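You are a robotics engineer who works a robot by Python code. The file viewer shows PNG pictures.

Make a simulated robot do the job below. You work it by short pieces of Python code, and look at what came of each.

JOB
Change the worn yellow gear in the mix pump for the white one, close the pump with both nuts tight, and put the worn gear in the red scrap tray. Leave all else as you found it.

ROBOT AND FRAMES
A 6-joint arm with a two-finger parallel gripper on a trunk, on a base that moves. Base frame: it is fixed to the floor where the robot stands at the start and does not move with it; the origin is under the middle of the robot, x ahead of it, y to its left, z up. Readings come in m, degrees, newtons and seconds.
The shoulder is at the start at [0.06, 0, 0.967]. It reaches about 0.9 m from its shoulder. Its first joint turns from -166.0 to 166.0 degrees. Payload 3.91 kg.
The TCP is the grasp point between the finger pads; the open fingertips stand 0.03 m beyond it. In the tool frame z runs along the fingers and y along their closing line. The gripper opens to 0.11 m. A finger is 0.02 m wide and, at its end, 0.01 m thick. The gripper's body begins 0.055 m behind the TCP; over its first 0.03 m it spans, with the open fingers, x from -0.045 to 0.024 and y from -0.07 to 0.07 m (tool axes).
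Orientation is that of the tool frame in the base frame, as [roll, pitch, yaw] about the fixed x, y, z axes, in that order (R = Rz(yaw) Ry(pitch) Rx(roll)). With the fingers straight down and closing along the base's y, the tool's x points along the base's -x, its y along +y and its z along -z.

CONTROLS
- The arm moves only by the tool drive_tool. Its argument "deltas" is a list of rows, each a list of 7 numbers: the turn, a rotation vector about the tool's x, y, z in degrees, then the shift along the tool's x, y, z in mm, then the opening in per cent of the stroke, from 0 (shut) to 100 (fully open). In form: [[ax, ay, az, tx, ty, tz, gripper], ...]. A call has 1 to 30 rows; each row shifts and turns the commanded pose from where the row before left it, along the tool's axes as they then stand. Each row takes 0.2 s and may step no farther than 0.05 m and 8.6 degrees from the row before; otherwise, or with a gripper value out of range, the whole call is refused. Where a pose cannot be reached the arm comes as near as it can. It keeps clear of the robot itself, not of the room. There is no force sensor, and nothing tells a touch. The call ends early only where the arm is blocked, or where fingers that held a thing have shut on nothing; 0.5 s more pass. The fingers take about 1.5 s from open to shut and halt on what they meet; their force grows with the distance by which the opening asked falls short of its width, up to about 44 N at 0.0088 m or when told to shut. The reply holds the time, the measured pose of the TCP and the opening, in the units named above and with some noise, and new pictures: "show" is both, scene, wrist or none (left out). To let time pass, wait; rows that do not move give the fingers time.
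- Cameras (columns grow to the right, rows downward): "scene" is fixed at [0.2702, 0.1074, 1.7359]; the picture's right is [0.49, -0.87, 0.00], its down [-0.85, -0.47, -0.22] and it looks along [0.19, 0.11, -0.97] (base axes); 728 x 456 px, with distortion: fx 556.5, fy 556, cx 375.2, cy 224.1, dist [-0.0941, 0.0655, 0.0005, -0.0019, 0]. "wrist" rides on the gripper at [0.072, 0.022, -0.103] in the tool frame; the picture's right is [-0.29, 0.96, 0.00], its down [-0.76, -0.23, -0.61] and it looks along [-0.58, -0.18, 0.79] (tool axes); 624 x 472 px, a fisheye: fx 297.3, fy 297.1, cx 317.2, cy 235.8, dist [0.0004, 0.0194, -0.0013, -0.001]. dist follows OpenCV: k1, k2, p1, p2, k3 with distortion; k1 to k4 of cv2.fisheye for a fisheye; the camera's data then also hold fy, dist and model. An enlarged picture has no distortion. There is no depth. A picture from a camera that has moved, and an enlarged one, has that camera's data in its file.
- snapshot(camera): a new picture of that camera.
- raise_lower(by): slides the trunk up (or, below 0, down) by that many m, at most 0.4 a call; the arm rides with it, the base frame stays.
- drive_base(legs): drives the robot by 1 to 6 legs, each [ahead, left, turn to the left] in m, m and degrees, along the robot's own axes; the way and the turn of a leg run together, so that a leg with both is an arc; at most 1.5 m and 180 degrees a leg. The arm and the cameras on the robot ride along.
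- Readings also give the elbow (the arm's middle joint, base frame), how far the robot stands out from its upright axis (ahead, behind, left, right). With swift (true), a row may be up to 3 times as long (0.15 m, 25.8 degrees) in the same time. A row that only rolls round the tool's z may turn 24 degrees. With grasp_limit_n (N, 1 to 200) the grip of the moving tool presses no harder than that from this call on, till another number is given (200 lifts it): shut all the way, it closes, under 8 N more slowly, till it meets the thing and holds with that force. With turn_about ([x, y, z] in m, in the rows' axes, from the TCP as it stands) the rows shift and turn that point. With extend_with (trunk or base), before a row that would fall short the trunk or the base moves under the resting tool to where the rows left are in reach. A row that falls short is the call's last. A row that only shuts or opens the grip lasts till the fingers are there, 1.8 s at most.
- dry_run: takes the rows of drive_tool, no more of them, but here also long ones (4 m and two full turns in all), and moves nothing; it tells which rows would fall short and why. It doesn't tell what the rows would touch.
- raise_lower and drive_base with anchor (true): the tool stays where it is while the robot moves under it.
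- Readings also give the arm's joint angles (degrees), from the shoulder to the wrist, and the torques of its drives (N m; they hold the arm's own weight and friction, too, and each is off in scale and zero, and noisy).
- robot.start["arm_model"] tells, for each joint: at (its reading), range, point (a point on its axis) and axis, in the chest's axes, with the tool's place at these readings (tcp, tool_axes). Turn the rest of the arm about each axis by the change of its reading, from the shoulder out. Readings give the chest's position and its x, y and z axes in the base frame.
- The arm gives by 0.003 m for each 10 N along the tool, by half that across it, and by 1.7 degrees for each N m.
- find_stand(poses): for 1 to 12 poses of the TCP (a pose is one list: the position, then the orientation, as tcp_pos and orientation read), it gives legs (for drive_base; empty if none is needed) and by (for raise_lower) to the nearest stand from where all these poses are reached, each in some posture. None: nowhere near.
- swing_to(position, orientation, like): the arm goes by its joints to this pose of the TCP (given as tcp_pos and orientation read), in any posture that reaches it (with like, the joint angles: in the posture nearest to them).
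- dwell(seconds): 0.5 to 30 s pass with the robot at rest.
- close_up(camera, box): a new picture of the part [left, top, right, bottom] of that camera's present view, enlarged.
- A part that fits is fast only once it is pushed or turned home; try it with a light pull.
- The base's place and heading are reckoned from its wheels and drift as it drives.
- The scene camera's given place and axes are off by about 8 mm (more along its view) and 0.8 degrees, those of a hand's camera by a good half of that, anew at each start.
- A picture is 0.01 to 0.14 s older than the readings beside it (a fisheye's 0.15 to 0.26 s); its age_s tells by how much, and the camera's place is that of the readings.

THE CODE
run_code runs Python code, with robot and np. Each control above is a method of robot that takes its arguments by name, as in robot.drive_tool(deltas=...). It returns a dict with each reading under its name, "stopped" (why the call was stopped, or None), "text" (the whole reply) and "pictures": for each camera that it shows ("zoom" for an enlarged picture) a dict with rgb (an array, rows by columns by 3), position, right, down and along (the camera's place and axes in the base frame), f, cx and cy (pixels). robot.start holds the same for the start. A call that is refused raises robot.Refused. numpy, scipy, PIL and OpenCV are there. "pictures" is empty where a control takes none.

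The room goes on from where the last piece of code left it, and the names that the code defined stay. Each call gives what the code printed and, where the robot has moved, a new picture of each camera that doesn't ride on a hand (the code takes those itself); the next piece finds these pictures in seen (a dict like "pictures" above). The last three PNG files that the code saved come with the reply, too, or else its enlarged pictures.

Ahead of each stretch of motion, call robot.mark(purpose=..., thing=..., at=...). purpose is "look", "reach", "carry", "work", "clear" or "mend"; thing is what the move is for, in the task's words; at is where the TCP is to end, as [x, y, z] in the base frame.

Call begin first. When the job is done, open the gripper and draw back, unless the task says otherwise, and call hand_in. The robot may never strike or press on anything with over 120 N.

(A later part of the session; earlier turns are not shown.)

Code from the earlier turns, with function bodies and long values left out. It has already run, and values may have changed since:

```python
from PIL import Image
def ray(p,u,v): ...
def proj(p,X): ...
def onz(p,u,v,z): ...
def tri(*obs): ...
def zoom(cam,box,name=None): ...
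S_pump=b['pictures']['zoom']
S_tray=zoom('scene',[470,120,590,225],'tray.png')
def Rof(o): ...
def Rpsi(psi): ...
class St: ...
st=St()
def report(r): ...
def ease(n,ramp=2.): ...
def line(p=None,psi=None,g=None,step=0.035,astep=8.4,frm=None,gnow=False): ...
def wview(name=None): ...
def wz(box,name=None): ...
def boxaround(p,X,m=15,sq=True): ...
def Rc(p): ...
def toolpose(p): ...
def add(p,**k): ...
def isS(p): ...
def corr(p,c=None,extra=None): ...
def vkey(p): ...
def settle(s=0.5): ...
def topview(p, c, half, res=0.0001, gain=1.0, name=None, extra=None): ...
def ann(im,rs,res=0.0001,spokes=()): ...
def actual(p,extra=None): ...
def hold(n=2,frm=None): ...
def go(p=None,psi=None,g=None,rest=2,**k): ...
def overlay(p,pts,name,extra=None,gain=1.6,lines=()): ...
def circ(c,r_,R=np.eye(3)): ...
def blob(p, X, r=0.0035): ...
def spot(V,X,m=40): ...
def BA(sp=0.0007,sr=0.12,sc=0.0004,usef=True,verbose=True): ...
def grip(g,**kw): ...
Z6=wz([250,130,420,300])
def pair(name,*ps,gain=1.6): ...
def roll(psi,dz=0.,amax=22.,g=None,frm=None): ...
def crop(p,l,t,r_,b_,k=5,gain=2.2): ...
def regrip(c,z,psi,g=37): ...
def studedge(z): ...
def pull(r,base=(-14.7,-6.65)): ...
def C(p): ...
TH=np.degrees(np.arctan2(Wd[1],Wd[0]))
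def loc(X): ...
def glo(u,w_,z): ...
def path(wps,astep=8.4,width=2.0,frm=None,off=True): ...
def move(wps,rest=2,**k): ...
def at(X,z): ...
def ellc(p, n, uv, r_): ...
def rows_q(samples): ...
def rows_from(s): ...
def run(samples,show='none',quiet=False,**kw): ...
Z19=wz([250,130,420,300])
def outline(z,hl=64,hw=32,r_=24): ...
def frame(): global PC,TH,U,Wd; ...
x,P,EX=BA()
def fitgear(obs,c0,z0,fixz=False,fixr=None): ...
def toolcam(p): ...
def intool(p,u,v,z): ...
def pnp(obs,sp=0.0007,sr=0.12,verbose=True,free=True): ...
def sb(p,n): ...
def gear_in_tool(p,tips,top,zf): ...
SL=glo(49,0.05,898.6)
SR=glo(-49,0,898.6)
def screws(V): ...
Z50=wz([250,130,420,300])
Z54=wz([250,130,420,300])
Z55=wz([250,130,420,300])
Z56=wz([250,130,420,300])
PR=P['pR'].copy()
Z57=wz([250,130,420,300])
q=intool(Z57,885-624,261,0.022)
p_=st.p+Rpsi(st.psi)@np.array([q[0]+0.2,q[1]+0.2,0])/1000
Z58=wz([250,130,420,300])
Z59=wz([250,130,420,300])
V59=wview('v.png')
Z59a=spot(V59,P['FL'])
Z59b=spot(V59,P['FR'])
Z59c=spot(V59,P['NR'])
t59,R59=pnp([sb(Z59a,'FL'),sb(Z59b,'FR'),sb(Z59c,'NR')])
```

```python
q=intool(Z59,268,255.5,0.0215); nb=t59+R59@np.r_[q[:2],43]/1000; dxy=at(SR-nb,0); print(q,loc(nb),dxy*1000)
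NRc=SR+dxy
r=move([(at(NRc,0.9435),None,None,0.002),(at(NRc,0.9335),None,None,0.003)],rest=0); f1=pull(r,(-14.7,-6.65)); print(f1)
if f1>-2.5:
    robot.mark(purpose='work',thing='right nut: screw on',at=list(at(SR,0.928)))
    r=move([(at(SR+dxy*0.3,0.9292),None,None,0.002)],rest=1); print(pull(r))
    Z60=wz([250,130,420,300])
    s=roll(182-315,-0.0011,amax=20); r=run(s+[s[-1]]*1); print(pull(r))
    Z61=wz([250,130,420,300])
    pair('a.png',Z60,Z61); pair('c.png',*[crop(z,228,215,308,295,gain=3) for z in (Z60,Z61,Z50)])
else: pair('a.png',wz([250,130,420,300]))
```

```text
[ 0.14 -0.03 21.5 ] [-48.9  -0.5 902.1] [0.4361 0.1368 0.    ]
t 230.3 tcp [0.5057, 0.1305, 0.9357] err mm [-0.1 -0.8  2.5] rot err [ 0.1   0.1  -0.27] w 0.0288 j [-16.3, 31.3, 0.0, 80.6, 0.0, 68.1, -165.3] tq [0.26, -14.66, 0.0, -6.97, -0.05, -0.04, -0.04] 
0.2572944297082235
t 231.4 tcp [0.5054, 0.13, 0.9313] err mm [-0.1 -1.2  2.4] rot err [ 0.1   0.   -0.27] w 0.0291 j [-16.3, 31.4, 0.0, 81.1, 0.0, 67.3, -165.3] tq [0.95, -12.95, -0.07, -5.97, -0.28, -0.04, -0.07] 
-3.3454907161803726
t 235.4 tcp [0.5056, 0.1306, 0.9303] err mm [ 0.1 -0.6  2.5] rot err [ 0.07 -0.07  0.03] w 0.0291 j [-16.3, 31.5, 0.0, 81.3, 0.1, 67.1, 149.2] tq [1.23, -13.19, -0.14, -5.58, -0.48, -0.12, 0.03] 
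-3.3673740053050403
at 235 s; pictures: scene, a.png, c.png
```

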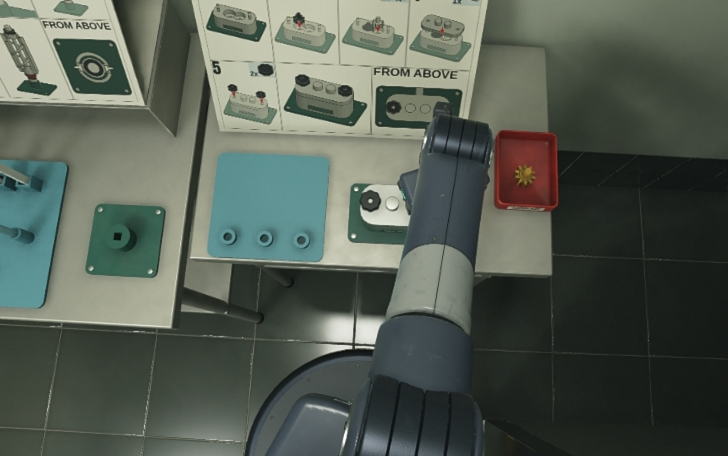

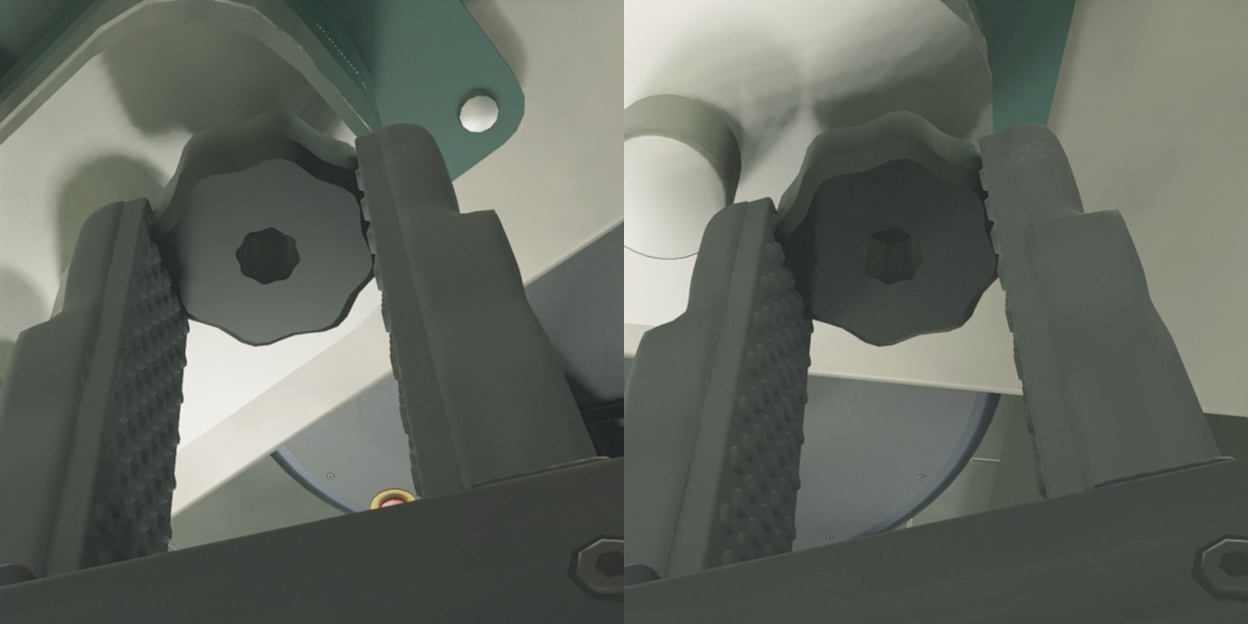

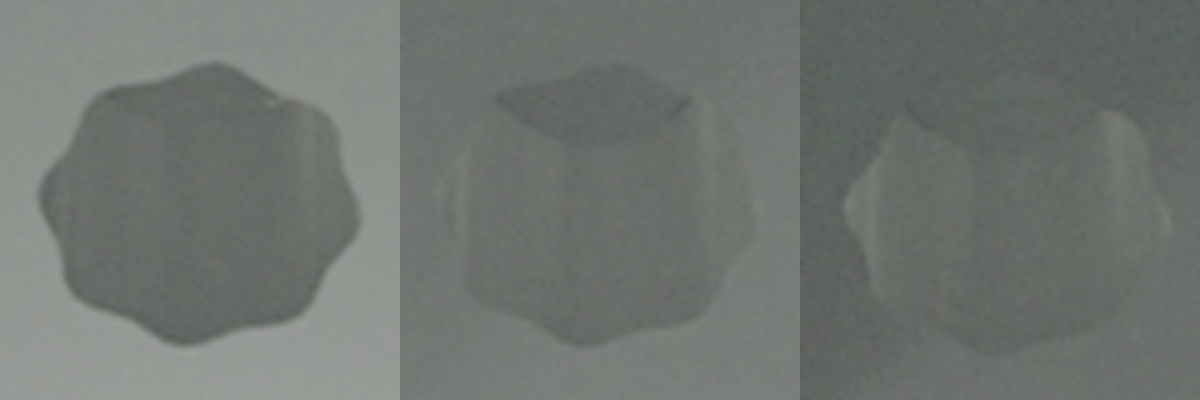

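```python
ok=True
for k in range(3):
    s=regrip(SR,0.9293,182); r0=run(s)
    assert 0.027<r0['grip_width']<0.032
    s=roll(-133,-0.0011,amax=22); r=run(s)
    if abs(r['joint torques'][6])>0.25: ok=False;break
if ok:
    s=regrip(SR,0.9285,182); r0=run(s)
    Z62=wz([250,130,420,300])
    s=roll(-5,-0.0005,amax=20); r=run(s)
    for k in range(8):
        tq=abs(r['joint torques'][6])
        if tq>0.98 or r['grip_width']>0.0298: break
        d=float(np.clip((1.05-tq)/0.02*0.7,5,25)); r=run(line(psi=st.psi-d,astep=7))
Z63=wz([250,130,420,300]); print(st.psi)
pair('a.png',Z62,Z63); pair('c.png',*[crop(z,228,205,308,285,gain=2.6) for z in (Z63,Z55,Z6)])
```

```text
t 240.2 tcp [0.5063, 0.1316, 0.9292] err mm [1.  0.5 0.2] rot err [-0.11  0.2  -0.27] w 0.0291 j [-16.4, 31.7, 0.0, 81.0, -0.1, 67.5, -165.4] tq [0.42, -15.59, -0.1, -6.39, -0.18, 0.12, 0.02] 
t 244.1 tcp [0.506, 0.1299, 0.9275] err mm [ 0.7 -1.2 -0.4] rot err [ 0.2   0.22 -0.07] w 0.0291 j [-16.2, 31.8, 0.0, 81.2, 0.3, 67.2, 149.1] tq [-0.71, -15.11, 0.04, -6.83, 0.1, 0.22, 0.16] 
t 248.9 tcp [0.5053, 0.1308, 0.9292] err mm [-0.  -0.3  0.2] rot err [-0.2  -0.11  0.23] w 0.0289 j [-16.4, 31.6, 0.0, 81.1, -0.2, 67.3, -165.7] tq [1.43, -14.87, -0.16, -6.08, -0.49, 0.08, -0.02] 
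t 252.8 tcp [0.5061, 0.1299, 0.9298] err mm [ 0.8 -1.2  1.9] rot err [-0.06 -0.21 -0.07] w 0.0287 j [-16.4, 31.5, 0.0, 81.4, 0.0, 66.9, 149.5] tq [1.16, -14.88, 0.16, -6.18, -0.24, 0.67, 0.08] 
t 257.5 tcp [0.5045, 0.1314, 0.9296] err mm [-0.8  0.3  0.6] rot err [-0.3   0.09 -0.07] w 0.0292 j [-16.4, 31.6, 0.0, 81.2, -0.1, 67.2, -165.5] tq [-0.8, -15.86, -0.09, -6.56, 0.02, 0.17, 0.09] 
t 261.3 tcp [0.5059, 0.1312, 0.9282] err mm [0.6 0.1 0.3] rot err [ 0.13  0.29 -0.07] w 0.0292 j [-16.1, 31.8, 0.0, 81.1, 0.4, 67.3, 149.0] tq [0.21, -15.4, -0.3, -8.57, -0.65, -0.49, 0.07] 
t 266.2 tcp [0.5052, 0.1306, 0.9303] err mm [-0.1 -0.5  2.1] rot err [-0.01  0.2  -0.27] w 0.0292 j [-16.2, 31.7, 0.0, 81.1, 0.1, 67.3, -165.5] tq [1.02, -14.72, -0.05, -6.86, -0.49, 0.22, -0.02] 
t 269.0 tcp [0.5048, 0.1307, 0.9299] err mm [-0.5 -0.4  2.2] rot err [ 0.01  0.1  -0.07] w 0.0289 j [-16.3, 31.7, 0.0, 81.2, 0.1, 67.3, 21.3] tq [0.03, -15.56, 0.04, -6.41, 0.46, 0.23, 0.06] 
t 270.5 tcp [0.5049, 0.1307, 0.9298] err mm [-0.4 -0.4  2.1] rot err [-0.09  0.05  1.03] w 0.029 j [-16.3, 31.7, 0.0, 81.2, 0.0, 67.2, 45.3] tq [1.22, -15.46, -0.18, -6.91, -0.3, 0.06, 0.64] 
t 271.6 tcp [0.5052, 0.1305, 0.9298] err mm [-0.1 -0.6  2.1] rot err [0.14 0.14 1.23] w 0.0293 j [-16.2, 31.7, 0.0, 81.1, 0.2, 67.2, 59.2] tq [0.44, -15.55, -0.2, -6.79, 0.26, 0.12, 0.93] 
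t 272.1 tcp [0.5053, 0.1303, 0.9298] err mm [-0.  -0.8  2.1] rot err [0.08 0.21 1.63] w 0.0292 j [-16.2, 31.8, 0.0, 81.1, 0.2, 67.3, 63.8] tq [1.71, -15.06, -0.13, -6.84, 0.1, -0.03, 1.02] 
-49.32537034613434
at 272 s; pictures: scene, a.png, c.png
```

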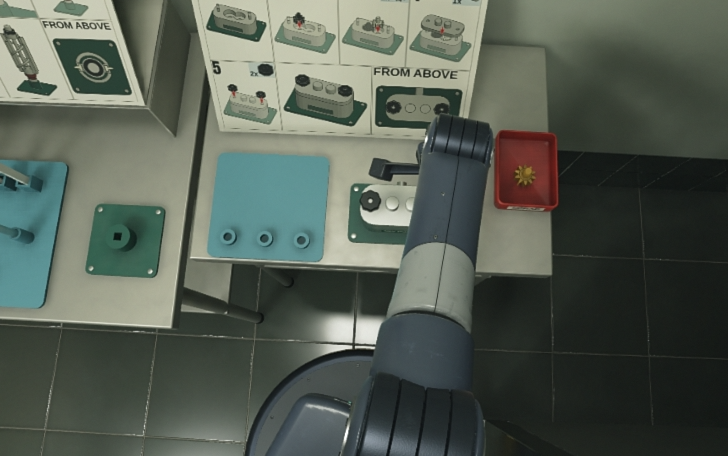

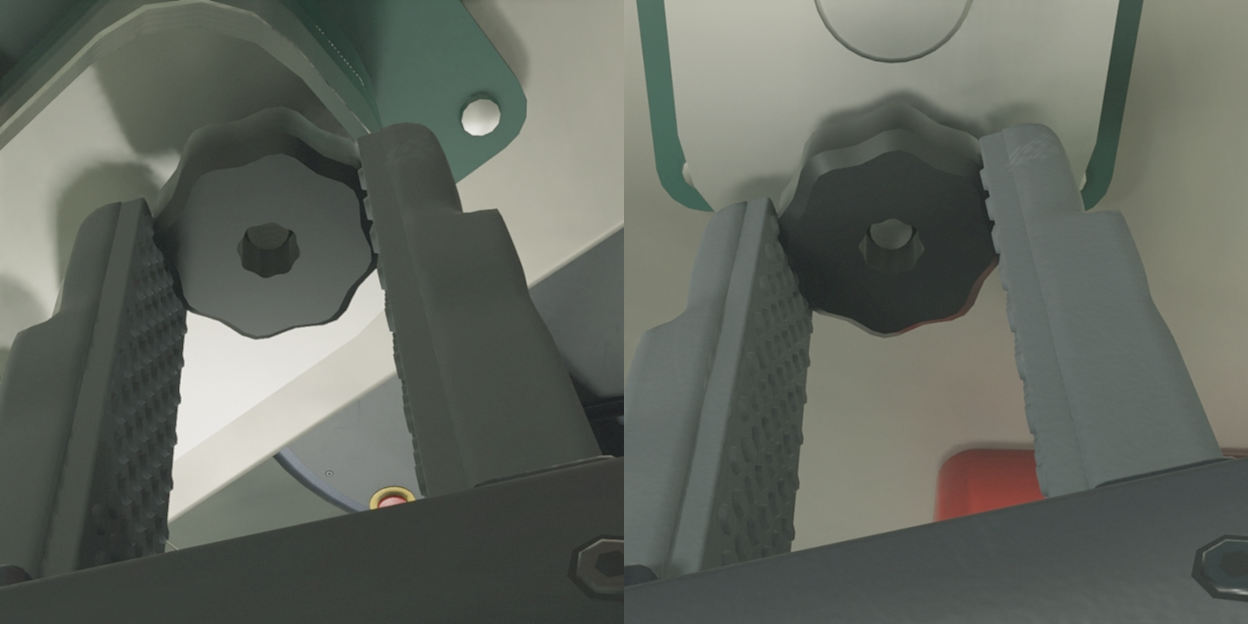

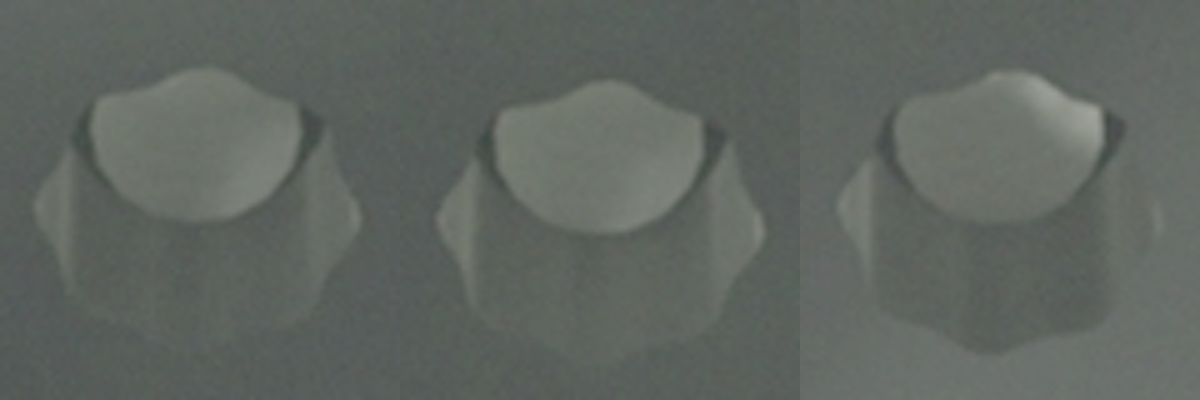

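```python
robot.mark(purpose='clear',thing='closed mix pump',at=[0.37,-0.13,1.04])
run([(st.p.copy(),st.psi+1.5,25),(st.p.copy(),st.psi+1.5,39),(st.p.copy(),st.psi+1.5,42)])
r=move([(at(SR,0.975),None,50,0.018),([0.48,0.08,1.035],-40,75,0.035),([0.37,-0.13,1.04],-10,100,0.045)],rest=2)
Sa=zoom('scene',[335,165,465,255]); Sb=zoom('scene',[470,120,590,225])
pair('a.png',S_pump,Sa,gain=1); pair('b.png',S_tray,Sb,gain=1)
now=robot.snapshot(camera='scene')['pictures']['scene']['rgb'].astype(int)
Image.fromarray(np.clip(np.abs(now-robot.start['pictures']['scene']['rgb'].astype(int))*3,0,255).astype(np.uint8)).save('d.png')
```

```text
t 273.3 tcp [0.5045, 0.1295, 0.9283] err mm [-0.8 -1.6  0.6] rot err [0.08 0.21 0.13] w 0.0463 j [-16.1, 31.7, 0.0, 81.3, 0.2, 67.2, 63.7] tq [-0.09, -14.61, -0.02, -6.67, -0.03, 0.06, -0.01] 
t 276.6 tcp [0.3694, -0.1302, 1.0407] err mm [-0.8 -1.   1. ] rot err [-0.02 -0.1  -0.07] w 0.1079 j [23.0, 6.0, 0.0, 93.7, 0.0, 80.2, -13.0] tq [-0.33, -6.98, 0.0, -7.15, -0.1, 0.07, 0.06]
at 277 s; pictures: scene, a.png, b.png, d.png
```

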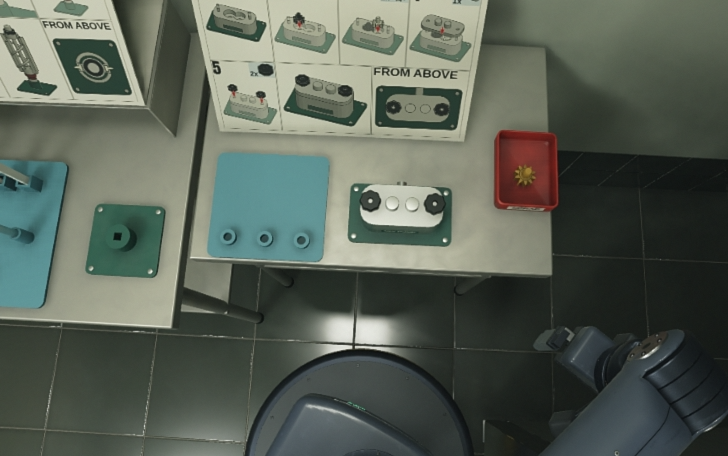

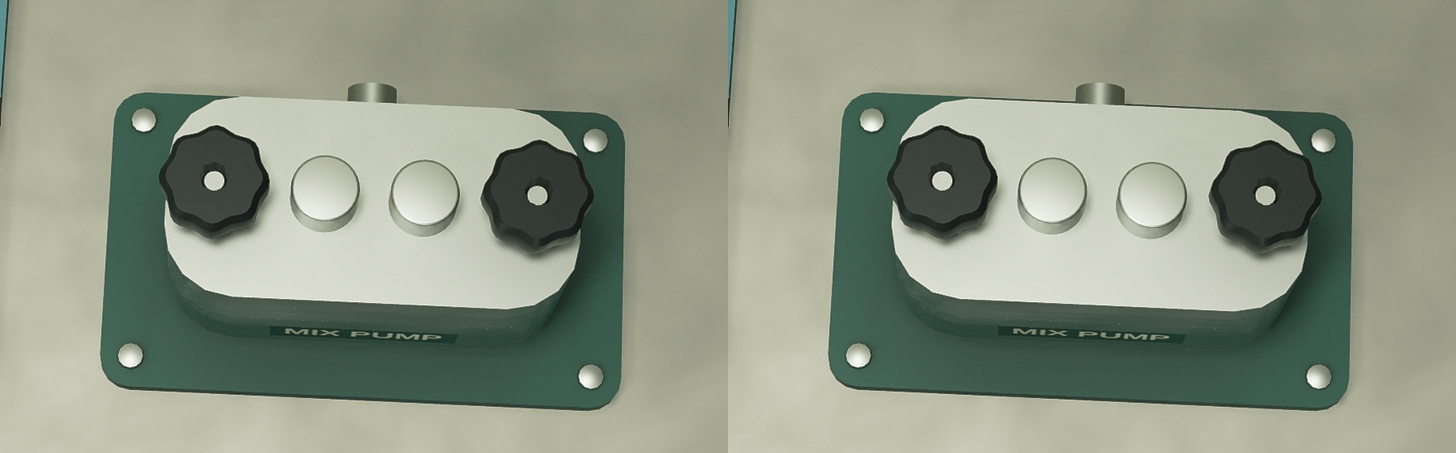

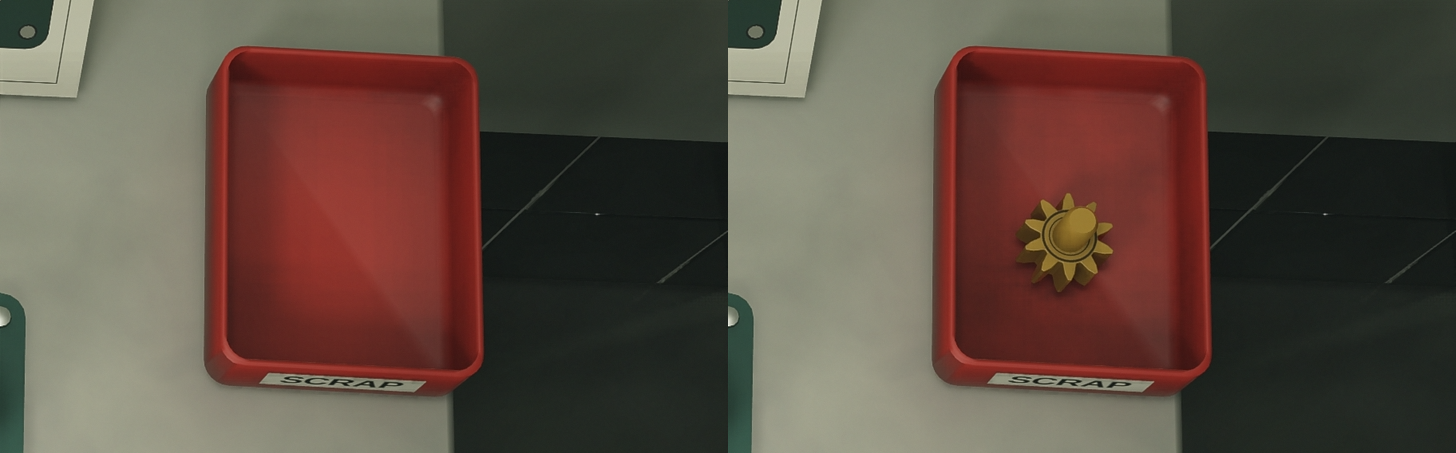

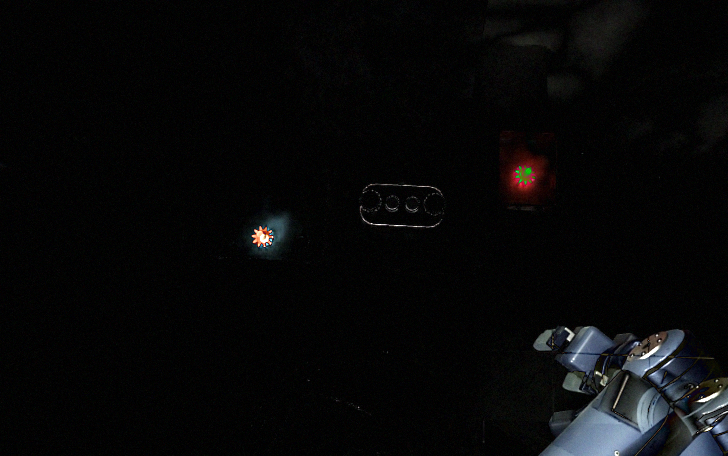

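Request:
hand_in()

```text
Handed in.
```

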